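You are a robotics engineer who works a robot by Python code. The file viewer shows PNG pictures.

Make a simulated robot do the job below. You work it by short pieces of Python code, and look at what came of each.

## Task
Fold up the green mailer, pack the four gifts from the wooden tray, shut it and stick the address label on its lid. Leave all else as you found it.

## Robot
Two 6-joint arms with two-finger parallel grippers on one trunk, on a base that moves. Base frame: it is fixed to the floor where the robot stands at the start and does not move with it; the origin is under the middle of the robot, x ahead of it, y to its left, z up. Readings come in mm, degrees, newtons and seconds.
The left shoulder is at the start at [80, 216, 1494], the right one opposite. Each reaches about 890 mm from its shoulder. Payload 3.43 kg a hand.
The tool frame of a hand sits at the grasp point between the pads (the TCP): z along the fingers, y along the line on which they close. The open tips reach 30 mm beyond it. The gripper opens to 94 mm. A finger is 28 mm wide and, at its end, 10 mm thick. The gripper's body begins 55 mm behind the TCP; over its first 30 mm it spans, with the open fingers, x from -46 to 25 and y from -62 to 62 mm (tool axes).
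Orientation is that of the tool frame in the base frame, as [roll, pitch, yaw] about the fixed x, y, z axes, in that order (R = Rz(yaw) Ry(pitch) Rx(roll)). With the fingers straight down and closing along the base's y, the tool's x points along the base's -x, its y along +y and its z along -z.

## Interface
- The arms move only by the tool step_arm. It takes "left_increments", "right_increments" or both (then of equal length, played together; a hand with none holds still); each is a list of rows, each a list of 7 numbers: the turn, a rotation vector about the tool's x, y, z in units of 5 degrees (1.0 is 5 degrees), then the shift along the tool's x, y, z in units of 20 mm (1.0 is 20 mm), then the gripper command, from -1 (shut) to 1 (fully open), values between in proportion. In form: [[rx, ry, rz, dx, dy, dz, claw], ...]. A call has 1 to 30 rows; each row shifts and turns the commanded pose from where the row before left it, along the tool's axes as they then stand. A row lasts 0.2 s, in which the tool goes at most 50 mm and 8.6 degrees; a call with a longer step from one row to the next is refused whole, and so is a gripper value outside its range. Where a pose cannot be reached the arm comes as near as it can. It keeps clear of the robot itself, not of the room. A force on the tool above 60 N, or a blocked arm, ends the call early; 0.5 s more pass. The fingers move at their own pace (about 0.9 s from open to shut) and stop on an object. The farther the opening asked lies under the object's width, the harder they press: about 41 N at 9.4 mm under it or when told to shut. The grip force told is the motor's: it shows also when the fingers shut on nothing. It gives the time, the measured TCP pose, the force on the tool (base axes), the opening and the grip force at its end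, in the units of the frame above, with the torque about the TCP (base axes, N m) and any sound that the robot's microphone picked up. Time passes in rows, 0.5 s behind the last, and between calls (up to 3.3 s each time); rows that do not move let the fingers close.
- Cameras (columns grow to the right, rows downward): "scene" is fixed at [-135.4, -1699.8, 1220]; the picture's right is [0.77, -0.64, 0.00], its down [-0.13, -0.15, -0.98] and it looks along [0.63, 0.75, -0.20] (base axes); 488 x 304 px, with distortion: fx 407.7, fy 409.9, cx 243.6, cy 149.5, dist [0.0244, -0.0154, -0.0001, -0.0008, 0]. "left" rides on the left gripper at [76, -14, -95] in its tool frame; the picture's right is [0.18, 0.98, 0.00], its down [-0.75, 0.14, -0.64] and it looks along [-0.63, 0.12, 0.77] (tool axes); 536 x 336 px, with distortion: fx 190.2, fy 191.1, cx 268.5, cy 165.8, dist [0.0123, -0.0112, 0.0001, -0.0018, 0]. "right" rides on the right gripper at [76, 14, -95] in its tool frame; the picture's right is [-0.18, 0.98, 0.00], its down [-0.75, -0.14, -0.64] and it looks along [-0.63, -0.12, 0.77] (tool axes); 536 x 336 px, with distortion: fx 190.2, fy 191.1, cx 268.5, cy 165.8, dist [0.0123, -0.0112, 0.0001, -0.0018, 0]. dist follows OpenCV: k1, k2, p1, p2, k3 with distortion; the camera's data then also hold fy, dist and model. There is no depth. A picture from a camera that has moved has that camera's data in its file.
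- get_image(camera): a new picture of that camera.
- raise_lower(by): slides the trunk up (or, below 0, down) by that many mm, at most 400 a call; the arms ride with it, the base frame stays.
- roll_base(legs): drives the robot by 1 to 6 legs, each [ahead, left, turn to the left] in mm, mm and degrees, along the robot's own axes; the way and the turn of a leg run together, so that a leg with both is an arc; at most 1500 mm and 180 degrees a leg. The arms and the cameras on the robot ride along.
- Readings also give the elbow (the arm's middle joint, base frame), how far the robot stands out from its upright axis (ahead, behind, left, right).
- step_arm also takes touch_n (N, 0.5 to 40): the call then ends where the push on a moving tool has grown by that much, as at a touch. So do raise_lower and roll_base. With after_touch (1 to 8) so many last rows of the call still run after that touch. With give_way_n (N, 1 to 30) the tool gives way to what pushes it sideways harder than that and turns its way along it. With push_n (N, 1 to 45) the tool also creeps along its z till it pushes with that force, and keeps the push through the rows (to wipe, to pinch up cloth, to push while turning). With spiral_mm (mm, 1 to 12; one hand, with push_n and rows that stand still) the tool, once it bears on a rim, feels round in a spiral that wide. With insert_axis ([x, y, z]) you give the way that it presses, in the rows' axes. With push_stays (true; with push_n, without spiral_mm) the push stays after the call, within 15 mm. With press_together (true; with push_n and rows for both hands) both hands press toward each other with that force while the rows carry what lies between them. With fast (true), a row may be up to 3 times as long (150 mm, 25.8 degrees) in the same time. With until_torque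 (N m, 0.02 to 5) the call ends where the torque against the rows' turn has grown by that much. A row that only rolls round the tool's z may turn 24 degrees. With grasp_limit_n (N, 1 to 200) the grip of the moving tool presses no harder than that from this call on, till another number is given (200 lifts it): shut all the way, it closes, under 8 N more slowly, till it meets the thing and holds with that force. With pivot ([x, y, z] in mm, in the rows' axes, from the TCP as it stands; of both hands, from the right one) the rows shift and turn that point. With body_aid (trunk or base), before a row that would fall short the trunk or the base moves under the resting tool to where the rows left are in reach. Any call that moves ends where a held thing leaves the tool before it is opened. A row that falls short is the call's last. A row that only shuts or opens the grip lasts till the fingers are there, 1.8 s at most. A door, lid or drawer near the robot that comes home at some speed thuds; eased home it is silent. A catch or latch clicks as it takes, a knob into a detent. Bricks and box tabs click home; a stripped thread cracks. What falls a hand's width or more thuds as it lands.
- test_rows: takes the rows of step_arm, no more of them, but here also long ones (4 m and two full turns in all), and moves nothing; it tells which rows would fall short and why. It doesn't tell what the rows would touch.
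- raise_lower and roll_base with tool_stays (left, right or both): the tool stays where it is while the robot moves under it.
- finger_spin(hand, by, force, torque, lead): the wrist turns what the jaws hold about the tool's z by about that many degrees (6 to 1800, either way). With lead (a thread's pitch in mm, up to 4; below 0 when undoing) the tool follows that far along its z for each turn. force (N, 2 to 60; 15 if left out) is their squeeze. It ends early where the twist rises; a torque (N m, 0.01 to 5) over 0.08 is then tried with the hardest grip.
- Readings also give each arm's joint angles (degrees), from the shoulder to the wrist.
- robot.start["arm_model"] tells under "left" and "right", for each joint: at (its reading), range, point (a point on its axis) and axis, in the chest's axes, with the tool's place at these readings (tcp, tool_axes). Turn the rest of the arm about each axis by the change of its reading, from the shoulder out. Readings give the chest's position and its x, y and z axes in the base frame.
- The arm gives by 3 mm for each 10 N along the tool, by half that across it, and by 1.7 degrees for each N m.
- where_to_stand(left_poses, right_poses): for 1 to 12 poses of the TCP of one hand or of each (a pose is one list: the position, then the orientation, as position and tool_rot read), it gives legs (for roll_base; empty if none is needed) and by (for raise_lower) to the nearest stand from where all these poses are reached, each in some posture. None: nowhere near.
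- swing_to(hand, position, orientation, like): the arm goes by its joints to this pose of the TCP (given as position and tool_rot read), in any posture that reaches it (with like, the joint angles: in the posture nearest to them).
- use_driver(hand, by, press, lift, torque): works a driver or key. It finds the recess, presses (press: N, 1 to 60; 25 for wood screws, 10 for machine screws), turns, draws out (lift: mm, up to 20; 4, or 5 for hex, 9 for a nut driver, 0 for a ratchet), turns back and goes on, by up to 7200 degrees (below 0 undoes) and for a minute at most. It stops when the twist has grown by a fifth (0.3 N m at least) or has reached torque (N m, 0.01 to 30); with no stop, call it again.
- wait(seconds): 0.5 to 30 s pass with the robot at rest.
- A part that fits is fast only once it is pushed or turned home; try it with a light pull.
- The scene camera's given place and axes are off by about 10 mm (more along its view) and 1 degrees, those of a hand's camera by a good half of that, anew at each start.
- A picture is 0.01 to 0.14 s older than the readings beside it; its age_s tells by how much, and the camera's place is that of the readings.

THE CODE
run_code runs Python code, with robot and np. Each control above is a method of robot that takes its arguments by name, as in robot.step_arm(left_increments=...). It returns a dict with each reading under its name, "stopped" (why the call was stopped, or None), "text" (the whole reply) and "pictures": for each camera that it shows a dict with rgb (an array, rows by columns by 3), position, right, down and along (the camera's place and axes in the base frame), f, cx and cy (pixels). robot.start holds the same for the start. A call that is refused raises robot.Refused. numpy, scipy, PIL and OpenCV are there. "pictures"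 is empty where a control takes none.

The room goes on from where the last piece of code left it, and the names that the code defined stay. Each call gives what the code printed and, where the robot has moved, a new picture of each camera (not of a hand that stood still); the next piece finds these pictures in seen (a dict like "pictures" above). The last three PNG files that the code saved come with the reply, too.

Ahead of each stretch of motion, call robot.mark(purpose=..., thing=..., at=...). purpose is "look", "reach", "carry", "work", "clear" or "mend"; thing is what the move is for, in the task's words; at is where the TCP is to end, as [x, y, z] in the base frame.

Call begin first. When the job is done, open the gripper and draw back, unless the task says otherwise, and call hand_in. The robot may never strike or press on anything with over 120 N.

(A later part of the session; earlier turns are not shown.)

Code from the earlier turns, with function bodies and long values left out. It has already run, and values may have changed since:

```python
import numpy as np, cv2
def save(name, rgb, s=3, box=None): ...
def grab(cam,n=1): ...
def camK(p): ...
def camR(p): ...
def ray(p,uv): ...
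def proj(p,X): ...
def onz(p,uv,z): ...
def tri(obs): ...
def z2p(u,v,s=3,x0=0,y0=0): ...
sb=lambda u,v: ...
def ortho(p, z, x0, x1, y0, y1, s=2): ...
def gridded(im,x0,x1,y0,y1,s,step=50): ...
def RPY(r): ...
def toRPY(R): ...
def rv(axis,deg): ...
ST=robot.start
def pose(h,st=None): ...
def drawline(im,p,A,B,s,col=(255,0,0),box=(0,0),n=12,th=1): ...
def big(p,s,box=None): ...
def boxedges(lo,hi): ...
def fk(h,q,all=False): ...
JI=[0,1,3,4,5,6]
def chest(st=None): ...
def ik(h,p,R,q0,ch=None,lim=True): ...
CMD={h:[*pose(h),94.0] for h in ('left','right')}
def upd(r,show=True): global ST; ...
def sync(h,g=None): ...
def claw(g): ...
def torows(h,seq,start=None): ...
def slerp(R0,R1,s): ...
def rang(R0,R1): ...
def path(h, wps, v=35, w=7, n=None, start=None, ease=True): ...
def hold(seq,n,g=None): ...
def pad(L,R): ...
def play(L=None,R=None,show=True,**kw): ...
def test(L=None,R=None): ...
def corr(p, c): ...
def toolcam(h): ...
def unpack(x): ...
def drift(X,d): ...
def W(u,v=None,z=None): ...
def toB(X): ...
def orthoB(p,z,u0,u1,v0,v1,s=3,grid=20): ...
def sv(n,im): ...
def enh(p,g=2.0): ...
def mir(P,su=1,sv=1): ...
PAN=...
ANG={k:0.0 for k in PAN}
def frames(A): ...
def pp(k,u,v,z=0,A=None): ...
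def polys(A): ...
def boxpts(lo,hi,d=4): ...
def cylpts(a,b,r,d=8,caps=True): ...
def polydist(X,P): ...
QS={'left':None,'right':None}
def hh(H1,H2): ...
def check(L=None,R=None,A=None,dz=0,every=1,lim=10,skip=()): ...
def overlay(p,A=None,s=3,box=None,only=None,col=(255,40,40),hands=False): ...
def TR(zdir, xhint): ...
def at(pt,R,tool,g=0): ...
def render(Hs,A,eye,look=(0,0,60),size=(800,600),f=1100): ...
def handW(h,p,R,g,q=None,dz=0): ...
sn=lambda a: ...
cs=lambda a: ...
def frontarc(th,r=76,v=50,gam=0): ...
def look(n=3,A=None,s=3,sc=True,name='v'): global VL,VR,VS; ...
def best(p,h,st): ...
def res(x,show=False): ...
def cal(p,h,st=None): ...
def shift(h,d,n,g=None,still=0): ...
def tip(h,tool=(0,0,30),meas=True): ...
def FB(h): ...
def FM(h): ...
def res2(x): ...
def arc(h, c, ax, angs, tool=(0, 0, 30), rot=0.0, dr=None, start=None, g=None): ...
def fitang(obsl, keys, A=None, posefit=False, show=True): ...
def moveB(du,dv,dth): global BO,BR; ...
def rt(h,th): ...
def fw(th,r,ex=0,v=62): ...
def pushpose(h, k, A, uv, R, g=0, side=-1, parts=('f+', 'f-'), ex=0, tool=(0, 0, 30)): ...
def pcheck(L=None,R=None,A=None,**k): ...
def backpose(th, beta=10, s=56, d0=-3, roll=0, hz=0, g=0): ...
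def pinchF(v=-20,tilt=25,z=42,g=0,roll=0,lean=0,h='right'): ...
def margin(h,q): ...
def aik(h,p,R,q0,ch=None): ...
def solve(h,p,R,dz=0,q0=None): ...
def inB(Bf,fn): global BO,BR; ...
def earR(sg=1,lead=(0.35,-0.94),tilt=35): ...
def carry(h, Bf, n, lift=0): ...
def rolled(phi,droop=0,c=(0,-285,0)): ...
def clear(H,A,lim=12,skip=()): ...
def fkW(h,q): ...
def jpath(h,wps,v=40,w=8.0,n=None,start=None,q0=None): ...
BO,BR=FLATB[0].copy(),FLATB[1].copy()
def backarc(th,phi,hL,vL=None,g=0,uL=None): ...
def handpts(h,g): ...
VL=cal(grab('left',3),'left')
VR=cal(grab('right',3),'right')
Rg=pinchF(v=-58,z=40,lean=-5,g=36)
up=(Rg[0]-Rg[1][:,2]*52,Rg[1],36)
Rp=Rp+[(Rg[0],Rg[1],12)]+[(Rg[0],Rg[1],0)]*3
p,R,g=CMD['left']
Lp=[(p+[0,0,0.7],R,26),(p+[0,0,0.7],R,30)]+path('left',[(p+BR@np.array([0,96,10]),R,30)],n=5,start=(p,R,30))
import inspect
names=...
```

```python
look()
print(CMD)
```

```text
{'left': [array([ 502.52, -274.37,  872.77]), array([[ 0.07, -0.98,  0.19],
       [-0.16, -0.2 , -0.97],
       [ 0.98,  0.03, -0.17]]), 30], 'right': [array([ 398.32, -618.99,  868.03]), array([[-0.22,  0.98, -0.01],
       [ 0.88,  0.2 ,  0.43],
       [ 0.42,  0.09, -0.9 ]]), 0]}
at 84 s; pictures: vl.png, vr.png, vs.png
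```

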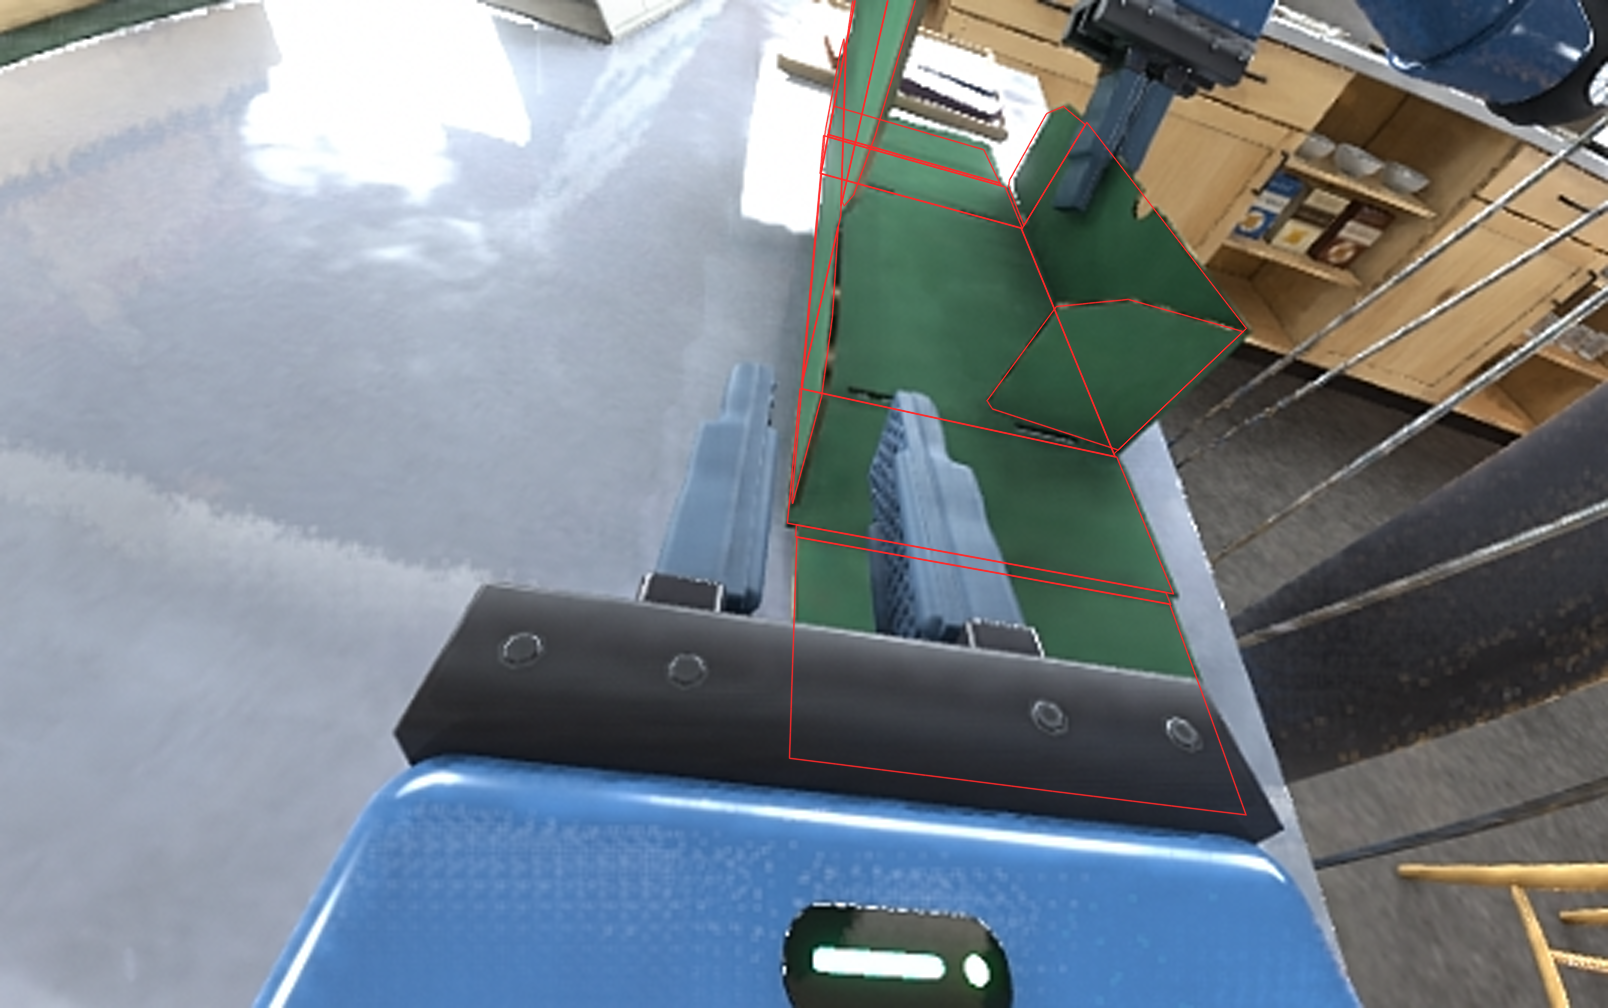

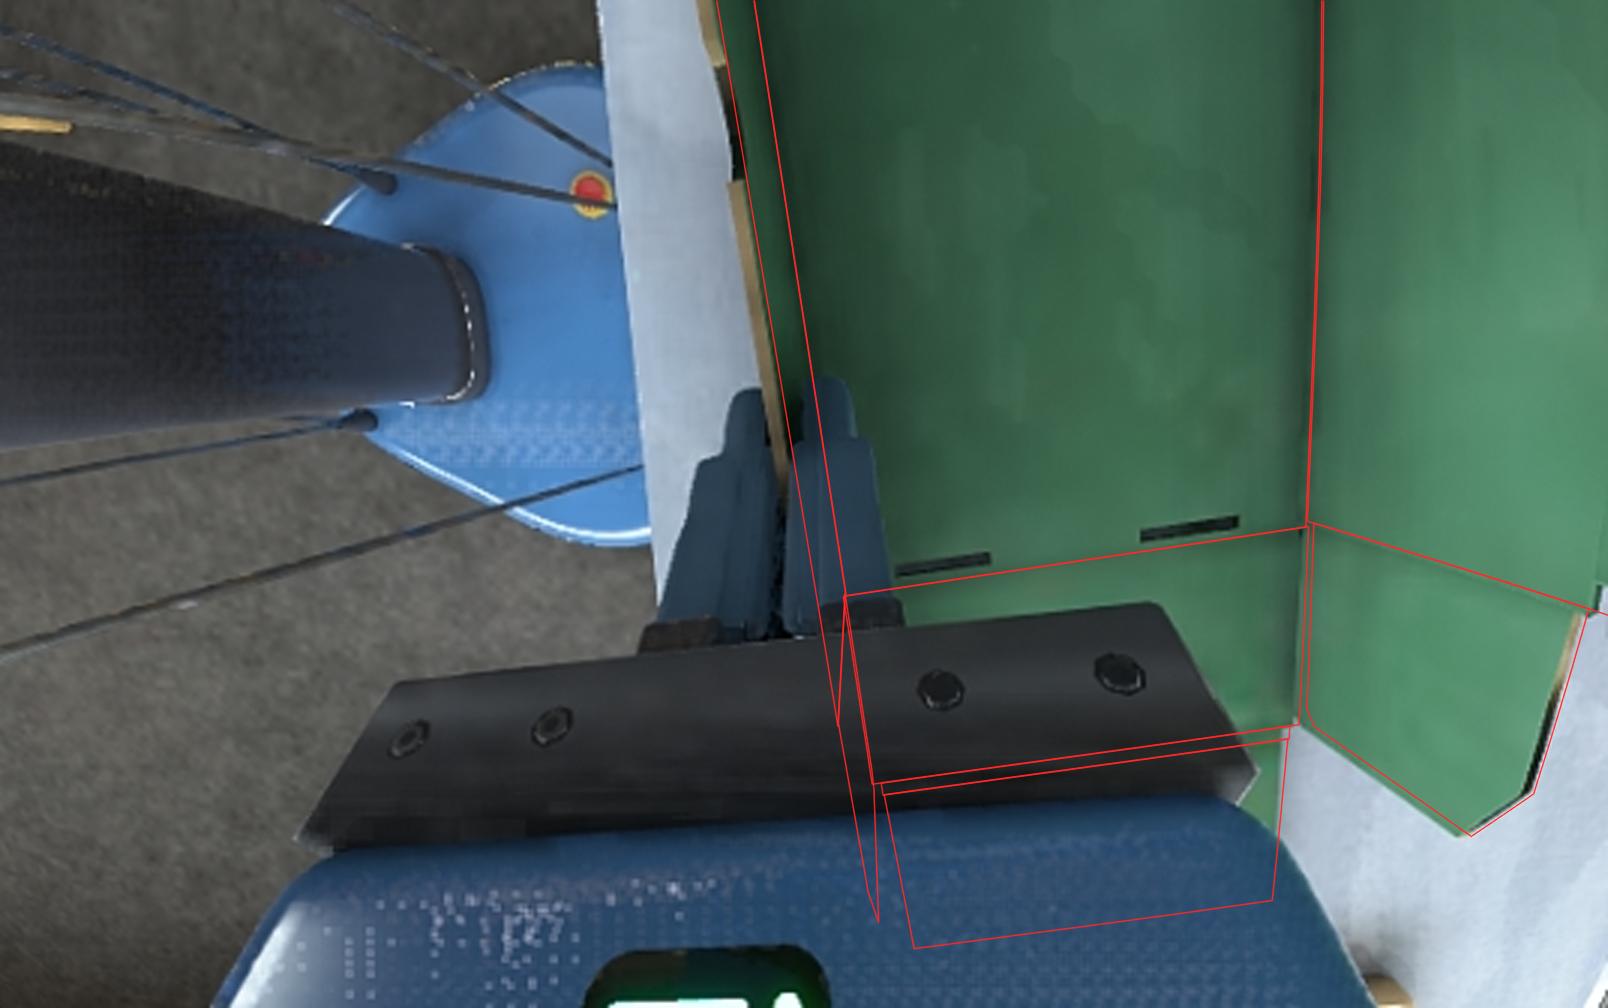

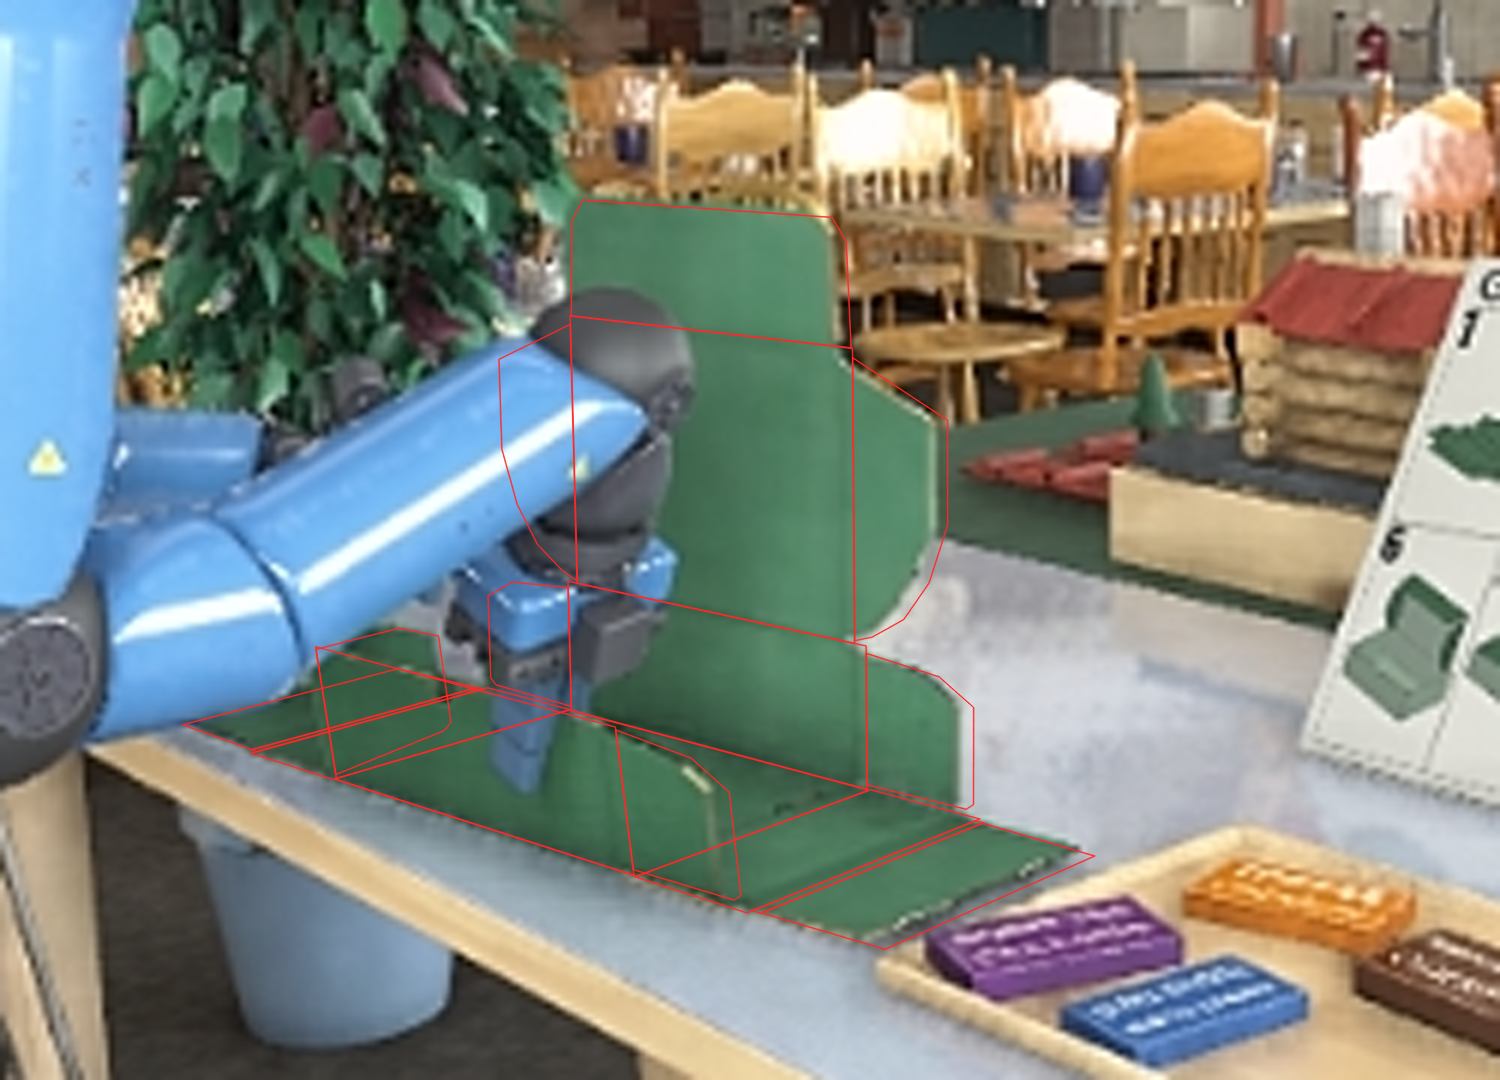

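```python
def yawB(x,y,th): return (np.array([x,y,801.1]),rv((0,0,1),th))
def grabF(h):
    # remember how the holder sits on the front wall
    global HF
    p,R,g=CMD[h]; Rk,tk=frames(ANG)['F']; HF=(h,(toB(p)-tk)@Rk,Rk.T@BR.T@R,g)
def holdF(Bf,F):
    Rk,tk=frames({'F':F})['F']; return (Bf[0]+Bf[1]@(Rk@HF[1]+tk),Bf[1]@Rk@HF[2],HF[3])
def lerpB(a,b,s): return (a[0]+s*(b[0]-a[0]),slerp(a[1],b[1],s))
def eases(n):
    sp=np.ones(n); sp[0]=sp[-1]=.5; return np.cumsum(sp)/sp.sum()
grabF('right')
def sideR(t,lean=0,sg=1,yaw=0):
    # fingers point down and inward by t; lean>0: wrist toward the robot
    return BR@rv((0,0,1),yaw*sg)@rv((0,1,0),-lean)@BR.T@TR((0,-sg*sn(t),-cs(t)),(-1,0,0))
def backear(h,e,t,yaw,r=62,z=13,A=None,sg=1):
    k='eBL' if sg>0 else 'eBR'; A={**(A or ANG),k:e}
    return pushpose(h,k,A,(81+z,sg*(122.5+r)),sideR(t,0,sg,yaw),0),A
for BF in (yawB(495,-505,3),(BO.copy(),BR.copy()),yawB(480,-520,0)):
    def f():
        old=CMD['right']; CMD['right']=list(holdF(BF,89))
        S=[backear('left',e,45,yaw,A={**ANG,'F':89}) for e,yaw in ((-8,0),(20,0),(45,0),(70,3),(90,7),(115,12),(138,15))]
        check([s[0] for s in S],None,[s[1] for s in S],lim=15)
        CMD['right']=old
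    print(BF[0]); inB(BF,f)
```

```text
[ 495.  -505.   801.1]
0  l q[20, 22, 65, 43, -102, -17] {'f+:eBL': 0.7, 'f+:Lo': 12.6, 'f+:table': 6.1, 'f-:eBL': 0.0, 'f-:table': 13.2} r q {'f+:F': -1.1, 'f-:F': -1.1} hh 224.8
1  l q[22, 17, 73, 43, -106, -16] {'f+:eBL': 2.7, 'f+:Lo': 5.0, 'f+:Li': 13.8, 'f+:table': 7.2, 'f-:eBL': -0.0, 'f-:Lo': 12.1, 'f-:table': 14.3} r q {'f+:F': -1.1, 'f-:F': -1.1} hh 230.2
2  l q[23, 12, 80, 43, -107, -15] {'f+:eBL': 5.2, 'f+:Lo': 6.0, 'f+:table': 8.2, 'f-:eBL': -0.0, 'f-:Lo': 13.0} r q {'f+:F': -1.1, 'f-:F': -1.1} hh 231.6
3  l q[21, 6, 88, 44, -106, -10] {'f+:eBL': 6.6, 'f+:Lo': 6.7, 'f+:table': 8.9, 'f-:eBL': -0.0, 'f-:Lo': 13.8} r q {'f+:F': -1.1, 'f-:F': -1.1} hh 213.0
4  l q[19, 2, 93, 45, -102, -5] {'f+:floor': 14.0, 'f+:eFL': 12.1, 'f+:eBL': 7.0, 'f+:Lo': 7.0, 'f+:table': 9.2, 'f-:eFL': 9.9, 'f-:eBL': 0.0, 'f-:Lo': 14.1} r q {'f+:F': -1.1, 'f-:F': -1.1} hh 187.5
5  l q[15, -2, 97, 45, -96, 2] {'f+:floor': 6.9, 'f+:eFL': 6.2, 'f+:eBL': 6.8, 'f+:Lo': 10.5, 'f+:table': 9.1, 'f-:floor': 14.0, 'f-:eFL': 6.4, 'f-:eBL': -0.0} r q {'f+:F': -1.1, 'f-:F': -1.1} hh 164.4
6  l q[11, -2, 98, 45, -91, 6] {'f+:floor': 6.6, 'f+:eFL': 8.4, 'f+:eBL': 5.7, 'f+:table': 8.8, 'f-:floor': 13.7, 'f-:eFL': 8.7, 'f-:eBL': -0.0} r q {'f+:F': -1.1, 'f-:F': -1.1} hh 152.0
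[ 469.   -532.63  801.1 ]
0  l q[22, 8, 85, 45, -102, -8] {'f+:eBL': 0.7, 'f+:Lo': 12.6, 'f+:table': 6.1, 'f-:eBL': 0.0, 'f-:table': 13.2} r q {'f+:F': -1.1, 'f-:F': -1.1} hh 256.4
1  l q[24, 3, 91, 45, -104, -8] {'f+:eBL': 2.7, 'f+:Lo': 5.0, 'f+:Li': 13.8, 'f+:table': 7.2, 'f-:eBL': 0.0, 'f-:Lo': 12.1, 'f-:table': 14.3} r q {'f+:F': -1.1, 'f-:F': -1.1} hh 261.3
2  l q[24, -1, 96, 45, -105, -8] {'f+:eBL': 5.2, 'f+:Lo': 6.0, 'f+:table': 8.2, 'f-:eBL': 0.0, 'f-:Lo': 13.0} r q {'f+:F': -1.1, 'f-:F': -1.1} hh 242.1
3  l q[22, -7, 102, 45, -101, -3] {'f+:eBL': 6.6, 'f+:Lo': 6.7, 'f+:table': 8.9, 'f-:eBL': -0.0, 'f-:Lo': 13.8} r q {'f+:F': -1.1, 'f-:F': -1.1} hh 213.0
4  l q[18, -10, 106, 45, -96, 2] {'f+:floor': 14.0, 'f+:eFL': 12.1, 'f+:eBL': 7.0, 'f+:Lo': 7.0, 'f+:table': 9.2, 'f-:eFL': 9.9, 'f-:eBL': -0.0, 'f-:Lo': 14.1} r q {'f+:F': -1.1, 'f-:F': -1.1} hh 187.5
5  l q[12, -13, 108, 44, -88, 9] {'f+:floor': 6.9, 'f+:eFL': 6.2, 'f+:eBL': 6.8, 'f+:Lo': 10.5, 'f+:table': 9.1, 'f-:floor': 14.0, 'f-:eFL': 6.4, 'f-:eBL': 0.0} r q {'f+:F': -1.1, 'f-:F': -1.1} hh 164.4
6  l q[8, -13, 108, 43, -83, 15] {'f+:floor': 6.6, 'f+:eFL': 8.4, 'f+:eBL': 5.7, 'f+:table': 8.8, 'f-:floor': 13.7, 'f-:eFL': 8.7, 'f-:eBL': 0.0} r q {'f+:F': -1.1, 'f-:F': -1.1} hh 152.0
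[ 480.  -520.   801.1]
0  l q[18, 21, 67, 43, -103, -17] {'f+:eBL': 0.7, 'f+:Lo': 12.6, 'f+:table': 6.1, 'f-:eBL': 0.0, 'f-:table': 13.2} r q {'f+:F': -1.1, 'f-:F': -1.1} hh 221.3
1  l q[20, 16, 74, 43, -106, -16] {'f+:eBL': 2.7, 'f+:Lo': 5.0, 'f+:Li': 13.8, 'f+:table': 7.2, 'f-:eBL': -0.0, 'f-:Lo': 12.1, 'f-:table': 14.3} r q {'f+:F': -1.1, 'f-:F': -1.1} hh 226.7
2  l q[20, 11, 81, 43, -108, -15] {'f+:eBL': 5.2, 'f+:Lo': 6.0, 'f+:table': 8.2, 'f-:eBL': 0.0, 'f-:Lo': 13.0} r q {'f+:F': -1.1, 'f-:F': -1.1} hh 228.2
3  l q[19, 5, 89, 44, -107, -11] {'f+:eBL': 6.6, 'f+:Lo': 6.7, 'f+:table': 8.9, 'f-:eBL': -0.0, 'f-:Lo': 13.8} r q {'f+:F': -1.1, 'f-:F': -1.1} hh 213.0
4  l q[17, 1, 94, 45, -103, -5] {'f+:floor': 14.0, 'f+:eFL': 12.1, 'f+:eBL': 7.0, 'f+:Lo': 7.0, 'f+:table': 9.2, 'f-:eFL': 9.9, 'f-:eBL': 0.0, 'f-:Lo': 14.1} r q {'f+:F': -1.1, 'f-:F': -1.1} hh 187.5
5  l q[13, -2, 98, 45, -97, 1] {'f+:floor': 6.9, 'f+:eFL': 6.2, 'f+:eBL': 6.8, 'f+:Lo': 10.5, 'f+:table': 9.1, 'f-:floor': 14.0, 'f-:eFL': 6.4, 'f-:eBL': 0.0} r q {'f+:F': -1.1, 'f-:F': -1.1} hh 164.4
6  l q[9, -3, 99, 45, -92, 6] {'f+:floor': 6.6, 'f+:eFL': 8.4, 'f+:eBL': 5.7, 'f+:table': 8.8, 'f-:floor': 13.7, 'f-:eFL': 8.7, 'f-:eBL': 0.0} r q {'f+:F': -1.1, 'f-:F': -1.1} hh 152.0
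at 84 s; pictures: none, as the robot has not moved
```

```python
def sideP(P,t,g,lean=0,u=10,sg=1,which='up',h=None):
    # pose with the inner corner of the upper (inner) or lower (outer) fingertip at (v,z)=P
    R=sideR(t,lean,sg); yb=BR.T@R[:,1]; s=np.sign(yb@np.array([0,-sg*cs(t),sn(t)]))   # s*y points to the upper finger
    return at((u,sg*P[0],P[1]),R,(0,(s if which=='up' else -s)*g/2,30),g)
def chainA(a,psi,A=None,sg=1):
    k='L' if sg>0 else 'R'; return {**(A or ANG),k+'o':a,k+'s':psi/2,k+'i':psi/2}
A0={**ANG,'F':89,'eBL':90}
for BF in (yawB(495,-505,3),(BO.copy(),BR.copy())):
  for lean in (0,12):
    def f():
        old=CMD['right']; CMD['right']=list(holdF(BF,89))
        S=[(sideP((300,14),48,0,lean),chainA(0,0,A0)),(sideP((255,14),48,0,lean),chainA(12,5,A0)),(sideP((205,85),45,20,lean),chainA(42,20,A0)),(sideP((140,116),38,40,lean),chainA(75,25,A0)),(sideP((104,108),32,40,lean),chainA(90,38,A0)),
           (sideP((127,62),28,40,lean,which='lo'),chainA(90,90,A0)),(sideP((127,55),15,40,lean,which='lo'),chainA(90,115,A0)),(sideP((127,42),3,40,lean,which='lo'),chainA(90,138,A0)),(sideP((128,20),0,40,lean,which='lo'),chainA(90,153,A0)),(sideP((128,20),0,12,lean,which='lo'),chainA(90,180,A0)),(sideP((135,90),0,25,lean,which='lo'),chainA(90,180,A0))]
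        check([s[0] for s in S],None,[s[1] for s in S],lim=8,skip=('F',))
        CMD['right']=old
    print(BF[0],lean); inB(BF,f)
```

```text
[ 495.  -505.   801.1] 0
0  l q[39, 18, 70, 40, -117, -30] ERR 2 {'f+:table': 7.7} r q {} hh 277.5
1  l q[35, 13, 77, 42, -115, -25] {'f+:Li': 1.9, 'f+:table': 7.7, 'f-:Li': -0.9} r q {} hh 261.7
2  l q[29, 9, 96, 46, -121, -10] ERR 6 {'f-:Li': -1.1} r q {} hh 246.2
3  l q[19, 6, 108, 42, -120, 1] ERR 5 {'f-:Li': -1.0} r q {} hh 176.9
4  l q[10, 4, 112, 36, -117, 6] ERR 2 {'f-:Li': -1.1} r q {} hh 147.6
5  l q[6, 3, 110, 30, -113, 5] {'f+:eFL': 4.4, 'f+:eBL': 3.4, 'f+:Lo': 1.4, 'f-:Li': -0.7} r q {} hh 140.2
6  l q[-2, 3, 112, 16, -113, 8] {'f+:eFL': 4.2, 'f+:eBL': 3.4, 'f+:Lo': 1.4, 'f-:Li': -0.8} r q {} hh 121.9
7  l q[-9, 3, 110, 3, -112, 11] {'f+:eFL': 4.1, 'f+:eBL': 3.4, 'f+:Lo': 1.4, 'f-:Li': -0.8} r q {} hh 98.9
8  l q[-11, 2, 106, 0, -108, 11] {'f+:eFL': 5.1, 'f+:eBL': 4.4, 'f+:Lo': 2.4, 'f+:Li': 7.8, 'f-:Li': -0.5} r q {} hh 97.8
9  l q[-9, 2, 106, 0, -108, 9] {'f+:eFL': 5.1, 'f+:eBL': 4.4, 'f+:Lo': 2.4, 'f+:Li': 7.9, 'f-:eFL': 4.7, 'f-:eBL': 5.4, 'f-:Lo': 7.4, 'f-:Li': 1.9} r q {} hh 109.3
10  l q[-9, 5, 115, 0, -121, 9] ERR 6 {} r q {} hh 108.1
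[ 495.  -505.   801.1] 12
0  l q[42, 14, 76, 44, -113, -38] {'f+:table': 4.9} r q {} hh 277.9
1  l q[38, 9, 82, 46, -111, -34] {'f+:Li': 0.3, 'f+:table': 4.9, 'f-:Li': -1.1} r q {} hh 265.2
2  l q[31, 4, 101, 48, -115, -19] {'f-:Li': -1.1} r q {} hh 247.1
3  l q[21, 0, 114, 43, -112, -7] {'f-:Li': -1.1} r q {} hh 177.7
4  l q[12, -2, 118, 36, -108, -2] {'f-:Li': -1.1} r q {} hh 146.8
5  l q[7, -5, 117, 30, -103, -1] {'f+:eFL': 4.2, 'f+:eBL': 3.4, 'f+:Lo': 1.4, 'f-:Li': -1.1} r q {} hh 135.4
6  l q[-2, -5, 119, 15, -101, 5] {'f+:eFL': 4.2, 'f+:eBL': 3.4, 'f+:Lo': 1.4, 'f-:Li': -1.1} r q {} hh 116.4
7  l q[-11, -5, 117, 1, -100, 11] {'f+:eFL': 4.2, 'f+:eBL': 3.4, 'f+:Lo': 1.4, 'f-:Li': -1.1} r q {} hh 93.0
8  l q[-13, -5, 113, -3, -96, 12] {'f+:eFL': 5.0, 'f+:eBL': 4.4, 'f+:Lo': 2.4, 'f+:Li': 7.8, 'f-:Li': -1.1} r q {} hh 95.1
9  l q[-10, -6, 114, -2, -96, 10] {'f+:eFL': 5.0, 'f+:eBL': 4.4, 'f+:Lo': 2.4, 'f+:Li': 7.9, 'f-:eFL': 4.7, 'f-:eBL': 5.4, 'f-:Lo': 7.4, 'f-:Li': 1.9} r q {} hh 108.0
10  l q[-10, -2, 123, -2, -109, 9] {} r q {} hh 99.6
[ 469.   -532.63  801.1 ] 0
0  l q[45, 3, 90, 43, -119, -25] ERR 4 {'f+:table': 7.7} r q {} hh 288.8
1  l q[40, -1, 95, 45, -115, -19] {'f+:Li': 1.9, 'f+:table': 7.7, 'f-:Li': -0.9} r q {} hh 282.2
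2  l q[32, -4, 111, 47, -118, -4] ERR 3 {'f-:Li': -1.1} r q {} hh 246.2
3  l q[18, -6, 121, 42, -116, 9] {'f-:Li': -1.0} r q {} hh 176.9
4  l q[8, -6, 123, 35, -112, 15] {'f-:Li': -1.1} r q {} hh 147.6
5  l q[3, -7, 120, 29, -108, 16] {'f+:eFL': 4.4, 'f+:eBL': 3.4, 'f+:Lo': 1.4, 'f-:Li': -0.7} r q {} hh 140.2
6  l q[-7, -5, 120, 15, -110, 21] {'f+:eFL': 4.2, 'f+:eBL': 3.4, 'f+:Lo': 1.4, 'f-:Li': -0.8} r q {} hh 121.9
7  l q[-15, -3, 116, 3, -112, 25] {'f+:eFL': 4.1, 'f+:eBL': 3.4, 'f+:Lo': 1.4, 'f-:Li': -0.8} r q {} hh 98.9
8  l q[-17, -3, 112, 0, -109, 25] {'f+:eFL': 5.1, 'f+:eBL': 4.4, 'f+:Lo': 2.4, 'f+:Li': 7.8, 'f-:Li': -0.5} r q {} hh 97.8
9  l q[-15, -4, 113, 0, -109, 23] {'f+:eFL': 5.1, 'f+:eBL': 4.4, 'f+:Lo': 2.4, 'f+:Li': 7.9, 'f-:eFL': 4.7, 'f-:eBL': 5.4, 'f-:Lo': 7.4, 'f-:Li': 1.9} r q {} hh 111.2
10  l q[-15, 0, 122, 0, -122, 23] ERR 7 {} r q {} hh 108.1
[ 469.   -532.63  801.1 ] 12
0  l q[49, -1, 94, 46, -114, -34] {'f+:table': 4.9} r q {} hh 287.5
1  l q[43, -6, 99, 47, -110, -30] {'f+:Li': 0.3, 'f+:table': 4.9, 'f-:Li': -1.1} r q {} hh 284.0
2  l q[34, -9, 115, 49, -111, -14] {'f-:Li': -1.1} r q {} hh 247.1
3  l q[19, -12, 126, 41, -106, 0] {'f-:Li': -1.1} r q {} hh 177.7
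4  l q[7, -13, 128, 32, -101, 8] {'f-:Li': -1.1} r q {} hh 146.8
5  l q[2, -14, 126, 27, -96, 10] {'f+:eFL': 4.2, 'f+:eBL': 3.4, 'f+:Lo': 1.4, 'f-:Li': -1.1} r q {} hh 135.4
6  l q[-10, -13, 126, 11, -97, 19] {'f+:eFL': 4.2, 'f+:eBL': 3.4, 'f+:Lo': 1.4, 'f-:Li': -1.1} r q {} hh 116.4
7  l q[-19, -10, 122, -3, -100, 26] {'f+:eFL': 4.2, 'f+:eBL': 3.4, 'f+:Lo': 1.4, 'f-:Li': -1.1} r q {} hh 93.0
8  l q[-21, -10, 118, -6, -97, 28] {'f+:eFL': 5.0, 'f+:eBL': 4.4, 'f+:Lo': 2.4, 'f+:Li': 7.8, 'f-:Li': -1.1} r q {} hh 95.1
9  l q[-19, -11, 119, -5, -97, 26] {'f+:eFL': 5.0, 'f+:eBL': 4.4, 'f+:Lo': 2.4, 'f+:Li': 7.9, 'f-:eFL': 4.7, 'f-:eBL': 5.4, 'f-:Lo': 7.4, 'f-:Li': 1.9} r q {} hh 108.0
10  l q[-19, -8, 129, -6, -110, 24] {} r q {} hh 99.6
at 84 s; pictures: none, as the robot has not moved
```

```python
def checkM(L,R,Bs,As,lim=12,skip=(),every=1):
    L,R=pad(L,R); n=len(L or R); q={h:np.array(ST[h+'_joint angles']) for h in QS}
    for i in range(n):
        H={};txt=''; a=As[min(i,len(As)-1)]; Bf=Bs[min(i,len(Bs)-1)]
        for h,s in (('left',L),('right',R)):
            p,Q,g=s[i] if s else CMD[h]
            q[h],e=solve(h,p,Q,0,q[h])
            if i%every==0 or i==n-1 or e>1:
                H[h]=handW(h,p,Q,g,q[h],0)
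                txt+=f" {h[0]} q{np.round(q[h][JI]).astype(int).tolist() if s else ''}{' ERR %.0f'%e if e>1 else ''} {inB(Bf,lambda:clear(H[h],a,lim,skip))}"
        if txt: print(i,txt,'hh',hh(H['left'],H['right']) if len(H)==2 else '')
B0=(BO.copy(),BR.copy()); BF=yawB(495,-505,3); A1={**ANG,'F':89}
st=inB(BF,lambda:backear('left',-9,45,0,A=A1,z=14)[0])
mid=inB(lerpB(B0,BF,.7),lambda:at((112,207,42),slerp(CMD['left'][1],st[1],.7),(0,0,30),8))
L=jpath('left',[mid,st],w=8); n=len(L); print(n)
ss=list(eases(n-3))+[1]*3
Bs=[lerpB(B0,BF,s) for s in ss]; As=[{**ANG,'F':85+4*s} for s in ss]
R=[holdF(b,a['F']) for b,a in zip(Bs,As)]
checkM(L,R,Bs,As,lim=20,skip=('F',))
test(L,R)
```

```text
waypoint out of reach 0.2 [  36.   13.    0.   65.   73. -115.   74.]
14
0  l q[36, 15, 64, 72, -115, 70] {} r q[-13, -16, 123, 25, -99, 100] {} hh 282.5
1  l q[35, 18, 62, 69, -115, 63] {} r q[-14, -16, 123, 25, -99, 102] {} hh 281.6
2  l q[34, 20, 60, 66, -115, 55] {} r q[-15, -15, 123, 24, -99, 104] {} hh 280.1
3  l q[33, 22, 59, 64, -115, 48] {} r q[-16, -15, 122, 24, -99, 105] {} hh 277.7
4  l q[31, 24, 58, 61, -114, 41] {} r q[-16, -14, 122, 24, -98, 107] {} hh 274.4
5  l q[30, 25, 57, 59, -114, 33] {} r q[-17, -14, 121, 24, -98, 108] {} hh 270.2
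6  l q[29, 26, 57, 56, -113, 26] {'f+:eBL': 19.0} r q[-18, -13, 121, 24, -98, 110] {} hh 265.1
7  l q[28, 27, 56, 54, -112, 19] {'f+:eBL': 14.8, 'f-:eBL': 17.4} r q[-18, -13, 121, 24, -98, 111] {} hh 259.2
8  l q[26, 27, 56, 51, -111, 12] {'f+:eBL': 9.3, 'f-:eBL': 9.8} r q[-19, -12, 120, 23, -98, 113] {} hh 252.6
9  l q[25, 27, 56, 49, -110, 4] {'f+:eBL': 1.9, 'f-:eBL': 3.2} r q[-20, -11, 120, 23, -98, 114] {} hh 245.3
10  l q[24, 26, 58, 47, -109, -2] {'f+:eBL': 0.2, 'f+:table': 18.9, 'f-:eBL': 3.1} r q[-20, -11, 119, 23, -98, 115] {} hh 238.6
11  l q[22, 25, 61, 45, -106, -8] {'f+:eBL': 5.2, 'f+:Lo': 17.7, 'f+:table': 13.9, 'f-:eBL': 7.3} r q[-20, -11, 119, 23, -98, 115] {} hh 233.1
12  l q[21, 23, 64, 44, -104, -14] {'f+:eBL': 11.0, 'f+:Lo': 14.4, 'f+:table': 9.4, 'f-:eBL': 11.3, 'f-:table': 17.3} r q[-20, -11, 119, 23, -98, 115] {} hh 227.3
13  l q[20, 22, 65, 43, -102, -16] {'f+:eBL': 12.4, 'f+:Lo': 14.2, 'f+:table': 7.0, 'f-:eBL': 11.6, 'f-:Lo': 18.1, 'f-:table': 14.1} r q[-20, -11, 119, 23, -98, 115] {} hh 224.5
every row is in reach
at 84 s; pictures: scene
```

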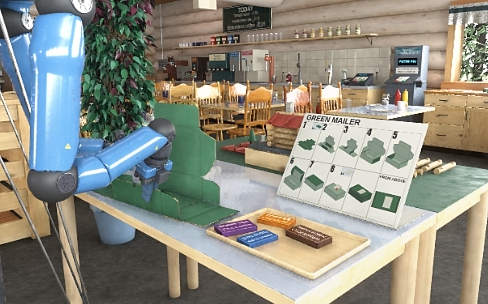

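```python
mid=inB(lerpB(B0,BF,.75),lambda:at((118,210,42),slerp(CMD['left'][1],st[1],.7),(0,0,30),8))
L=jpath('left',[mid,st],w=8); n=len(L)
ss=list(eases(n))
Bs=[lerpB(B0,BF,s) for s in ss]; As=[{**ANG,'F':85+4*s} for s in ss]
R=[holdF(b,a['F']) for b,a in zip(Bs,As)]
checkM(L,R,Bs,As,lim=20,skip=('F',))
print(robot.test_rows(left_increments=torows('left',L),right_increments=torows('right',R))['text'])
```

```text
waypoint out of reach 0.2 [  36.   13.    0.   65.   73. -115.   74.]
0  l q[36, 15, 64, 72, -115, 70] {} r q[-13, -16, 123, 25, -99, 100] {} hh 283.2
1  l q[35, 18, 60, 69, -115, 62] {} r q[-14, -16, 123, 25, -99, 101] {} hh 283.8
2  l q[34, 21, 58, 66, -115, 55] {} r q[-14, -15, 123, 25, -99, 103] {} hh 283.7
3  l q[33, 24, 56, 63, -114, 47] {} r q[-15, -15, 123, 24, -99, 104] {} hh 282.7
4  l q[31, 26, 55, 61, -114, 40] {} r q[-16, -15, 122, 24, -99, 105] {} hh 280.8
5  l q[30, 27, 54, 58, -113, 32] {} r q[-16, -14, 122, 24, -98, 106] {} hh 277.7
6  l q[29, 28, 53, 56, -112, 25] {} r q[-17, -14, 122, 24, -98, 108] {} hh 273.3
7  l q[28, 29, 53, 53, -112, 18] {} r q[-17, -13, 121, 24, -98, 109] {} hh 267.9
8  l q[26, 29, 53, 51, -111, 11] {} r q[-18, -13, 121, 24, -98, 110] {} hh 261.4
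9  l q[25, 29, 53, 49, -109, 3] {} r q[-18, -13, 121, 24, -98, 111] {} hh 254.0
10  l q[23, 28, 55, 47, -108, -3] {'f+:eBL': 19.1, 'f+:table': 18.6} r q[-19, -12, 120, 24, -98, 112] {} hh 245.2
11  l q[22, 26, 59, 45, -106, -8] {'f+:eBL': 16.8, 'f+:table': 13.5, 'f-:eBL': 18.7} r q[-19, -12, 120, 23, -98, 113] {} hh 236.5
12  l q[21, 24, 63, 44, -103, -14] {'f+:eBL': 14.9, 'f+:Lo': 17.5, 'f+:table': 9.1, 'f-:eBL': 15.2, 'f-:table': 17.1} r q[-20, -11, 120, 23, -98, 115] {} hh 228.4
13  l q[20, 22, 65, 43, -102, -16] {'f+:eBL': 12.4, 'f+:Lo': 14.2, 'f+:table': 7.0, 'f-:eBL': 11.6, 'f-:Lo': 18.1, 'f-:table': 14.1} r q[-20, -11, 119, 23, -98, 115] {} hh 224.5
every row is in reach
at 84 s; pictures: scene
```

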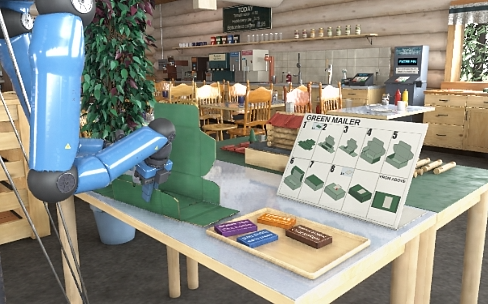

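```python
robot.mark(purpose='reach',thing='left back ear of the green mailer',at=[float(x) for x in L[-1][0]])
r=play(L,R)
BO,BR=BF[0].copy(),BF[1].copy(); ANG['F']=89
print(tip('left'),tip('left',meas=False),FB('left'),FB('right'))
look()
```

```text
t 87.2 stopped: None | left joints allow a turn about the tool's z of: [150.0, -180.0] / right joints allow a turn about the tool's z of: [50.0, -280.0] | chest z 1352.2
  left [592.6, -295.2, 834.1] [-135.2, -0.2, -177.1] F [-0.4, 0.0, -0.7] T [0.01, -0.01, 0.03] open 0.2 32.1 q [20.4, 22.4, 0.0, 64.8, 42.5, -102.5, -16.9]
  right [417.5, -580.2, 869.2] [178.9, -25.0, 93.4] F [-0.2, -0.3, -0.5] T [0.05, 0.04, 0.04] open 6.9 40.9 q [-20.2, -11.2, 0.0, 119.5, 23.3, -97.5, 115.4]
    left meas-cmd [-1.2  2.3 -1.2] 0.3
    right meas-cmd [ 0.4 -0.3  0.9] 0.07
[108.34 183.27  11.71] [109.56 180.82  13.01] [-0.4   0.02 -0.7 ] [-0.22 -0.29 -0.5 ]
at 87 s; pictures: scene, right, left, vl.png, vr.png, vs.png
```

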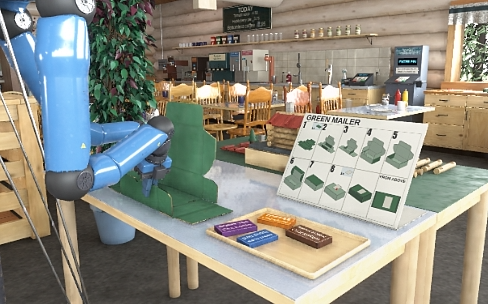

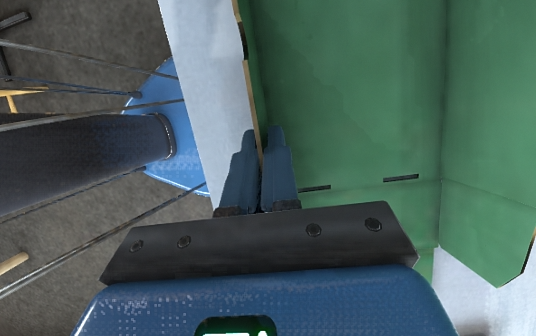

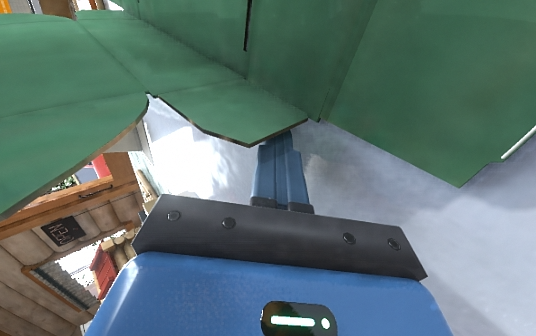

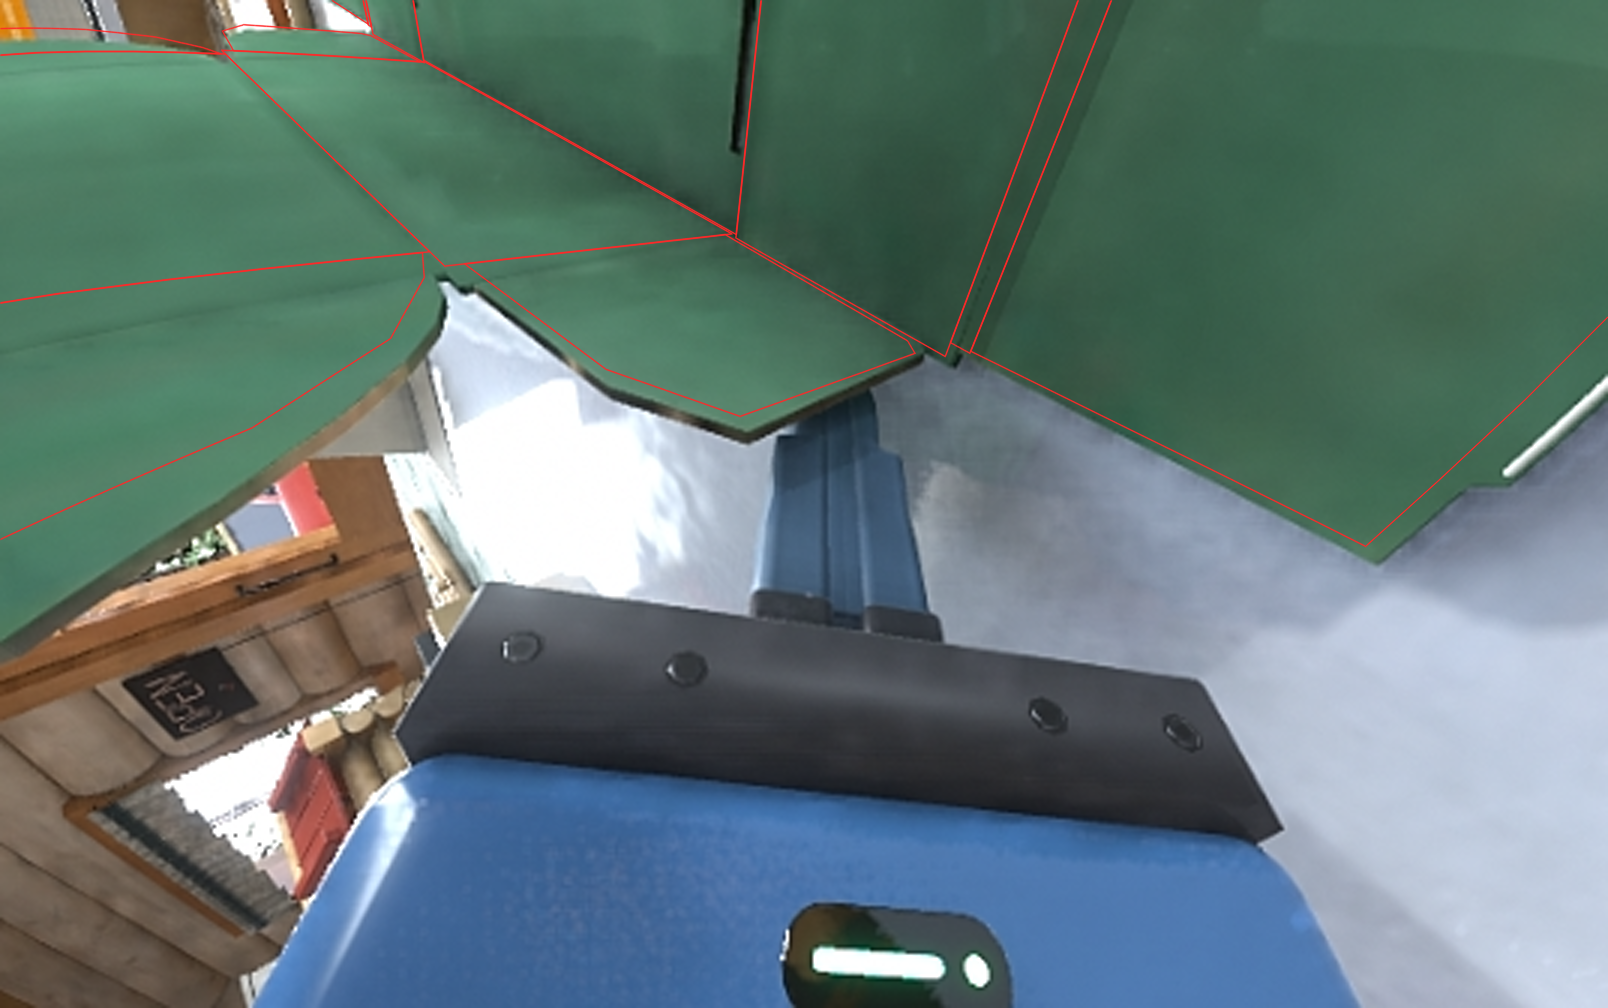

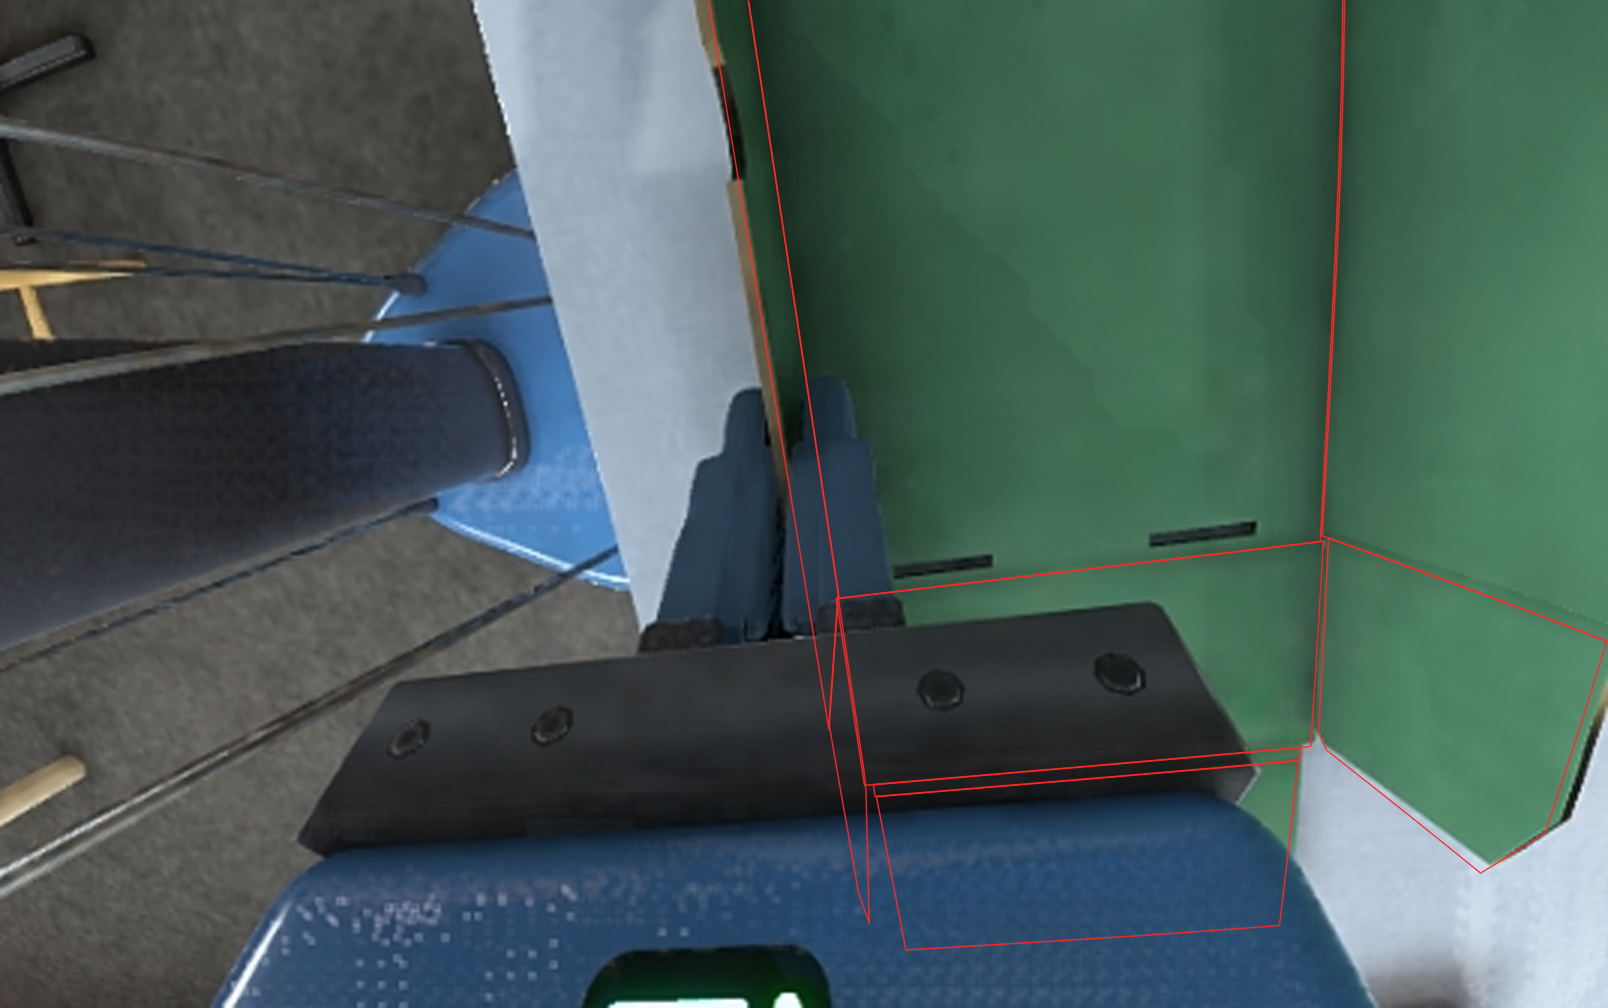

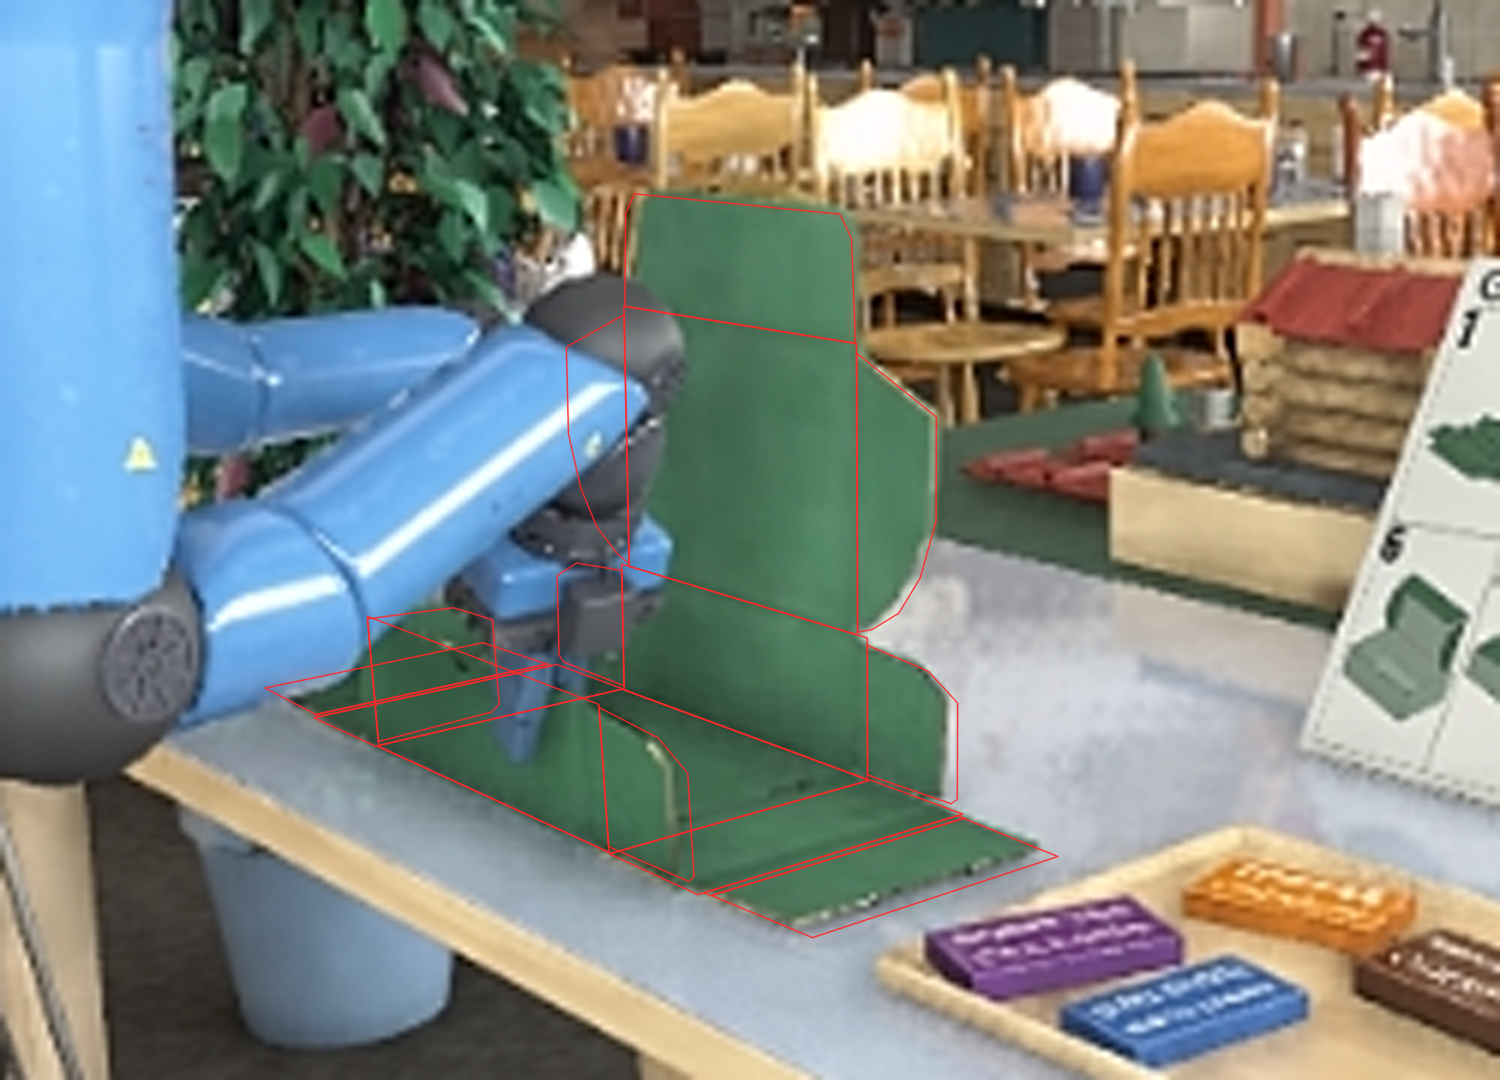

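```python
ob=[(VL,'Lo',(81.5,203),z2p(957,365)),(VL,'Li',(74.5,285),z2p(1380,563)),(VL,'eBL',(139.5,199),z2p(746,437)),(VL,'eBL',(151.5,175),z2p(608,392)),(VL,'eBL',(88,199),z2p(921,359)),(VL,'B',(159.5,122.5),z2p(467,291)),
    (VR,'eBR',(139.5,-199),z2p(1489,864)),(VR,'eBR',(151.5,-175),z2p(1565,818))]
x=fitang(ob,['B'],posefit=True)
x2=fitang(ob[:6],['B'],posefit=True)
```

```text
{'B': 85.5} pose [ 0.65  2.72 -0.02] rms 1.47 [-1.4 -0.3  0.  -1.2  0.6  0.7  2.2  0.6  0.4  1.1 -4.3 -0.6  1.3 -0.4 -1.5  0.8]
{'B': 85.4} pose [-0.14  3.01 -0.21] rms 1.57 [-1.3 -0.5 -0.1 -0.9  0.6  0.7  2.2  0.5  0.5  0.9 -4.4 -0.9]
at 87 s; pictures: none, as the robot has not moved
```

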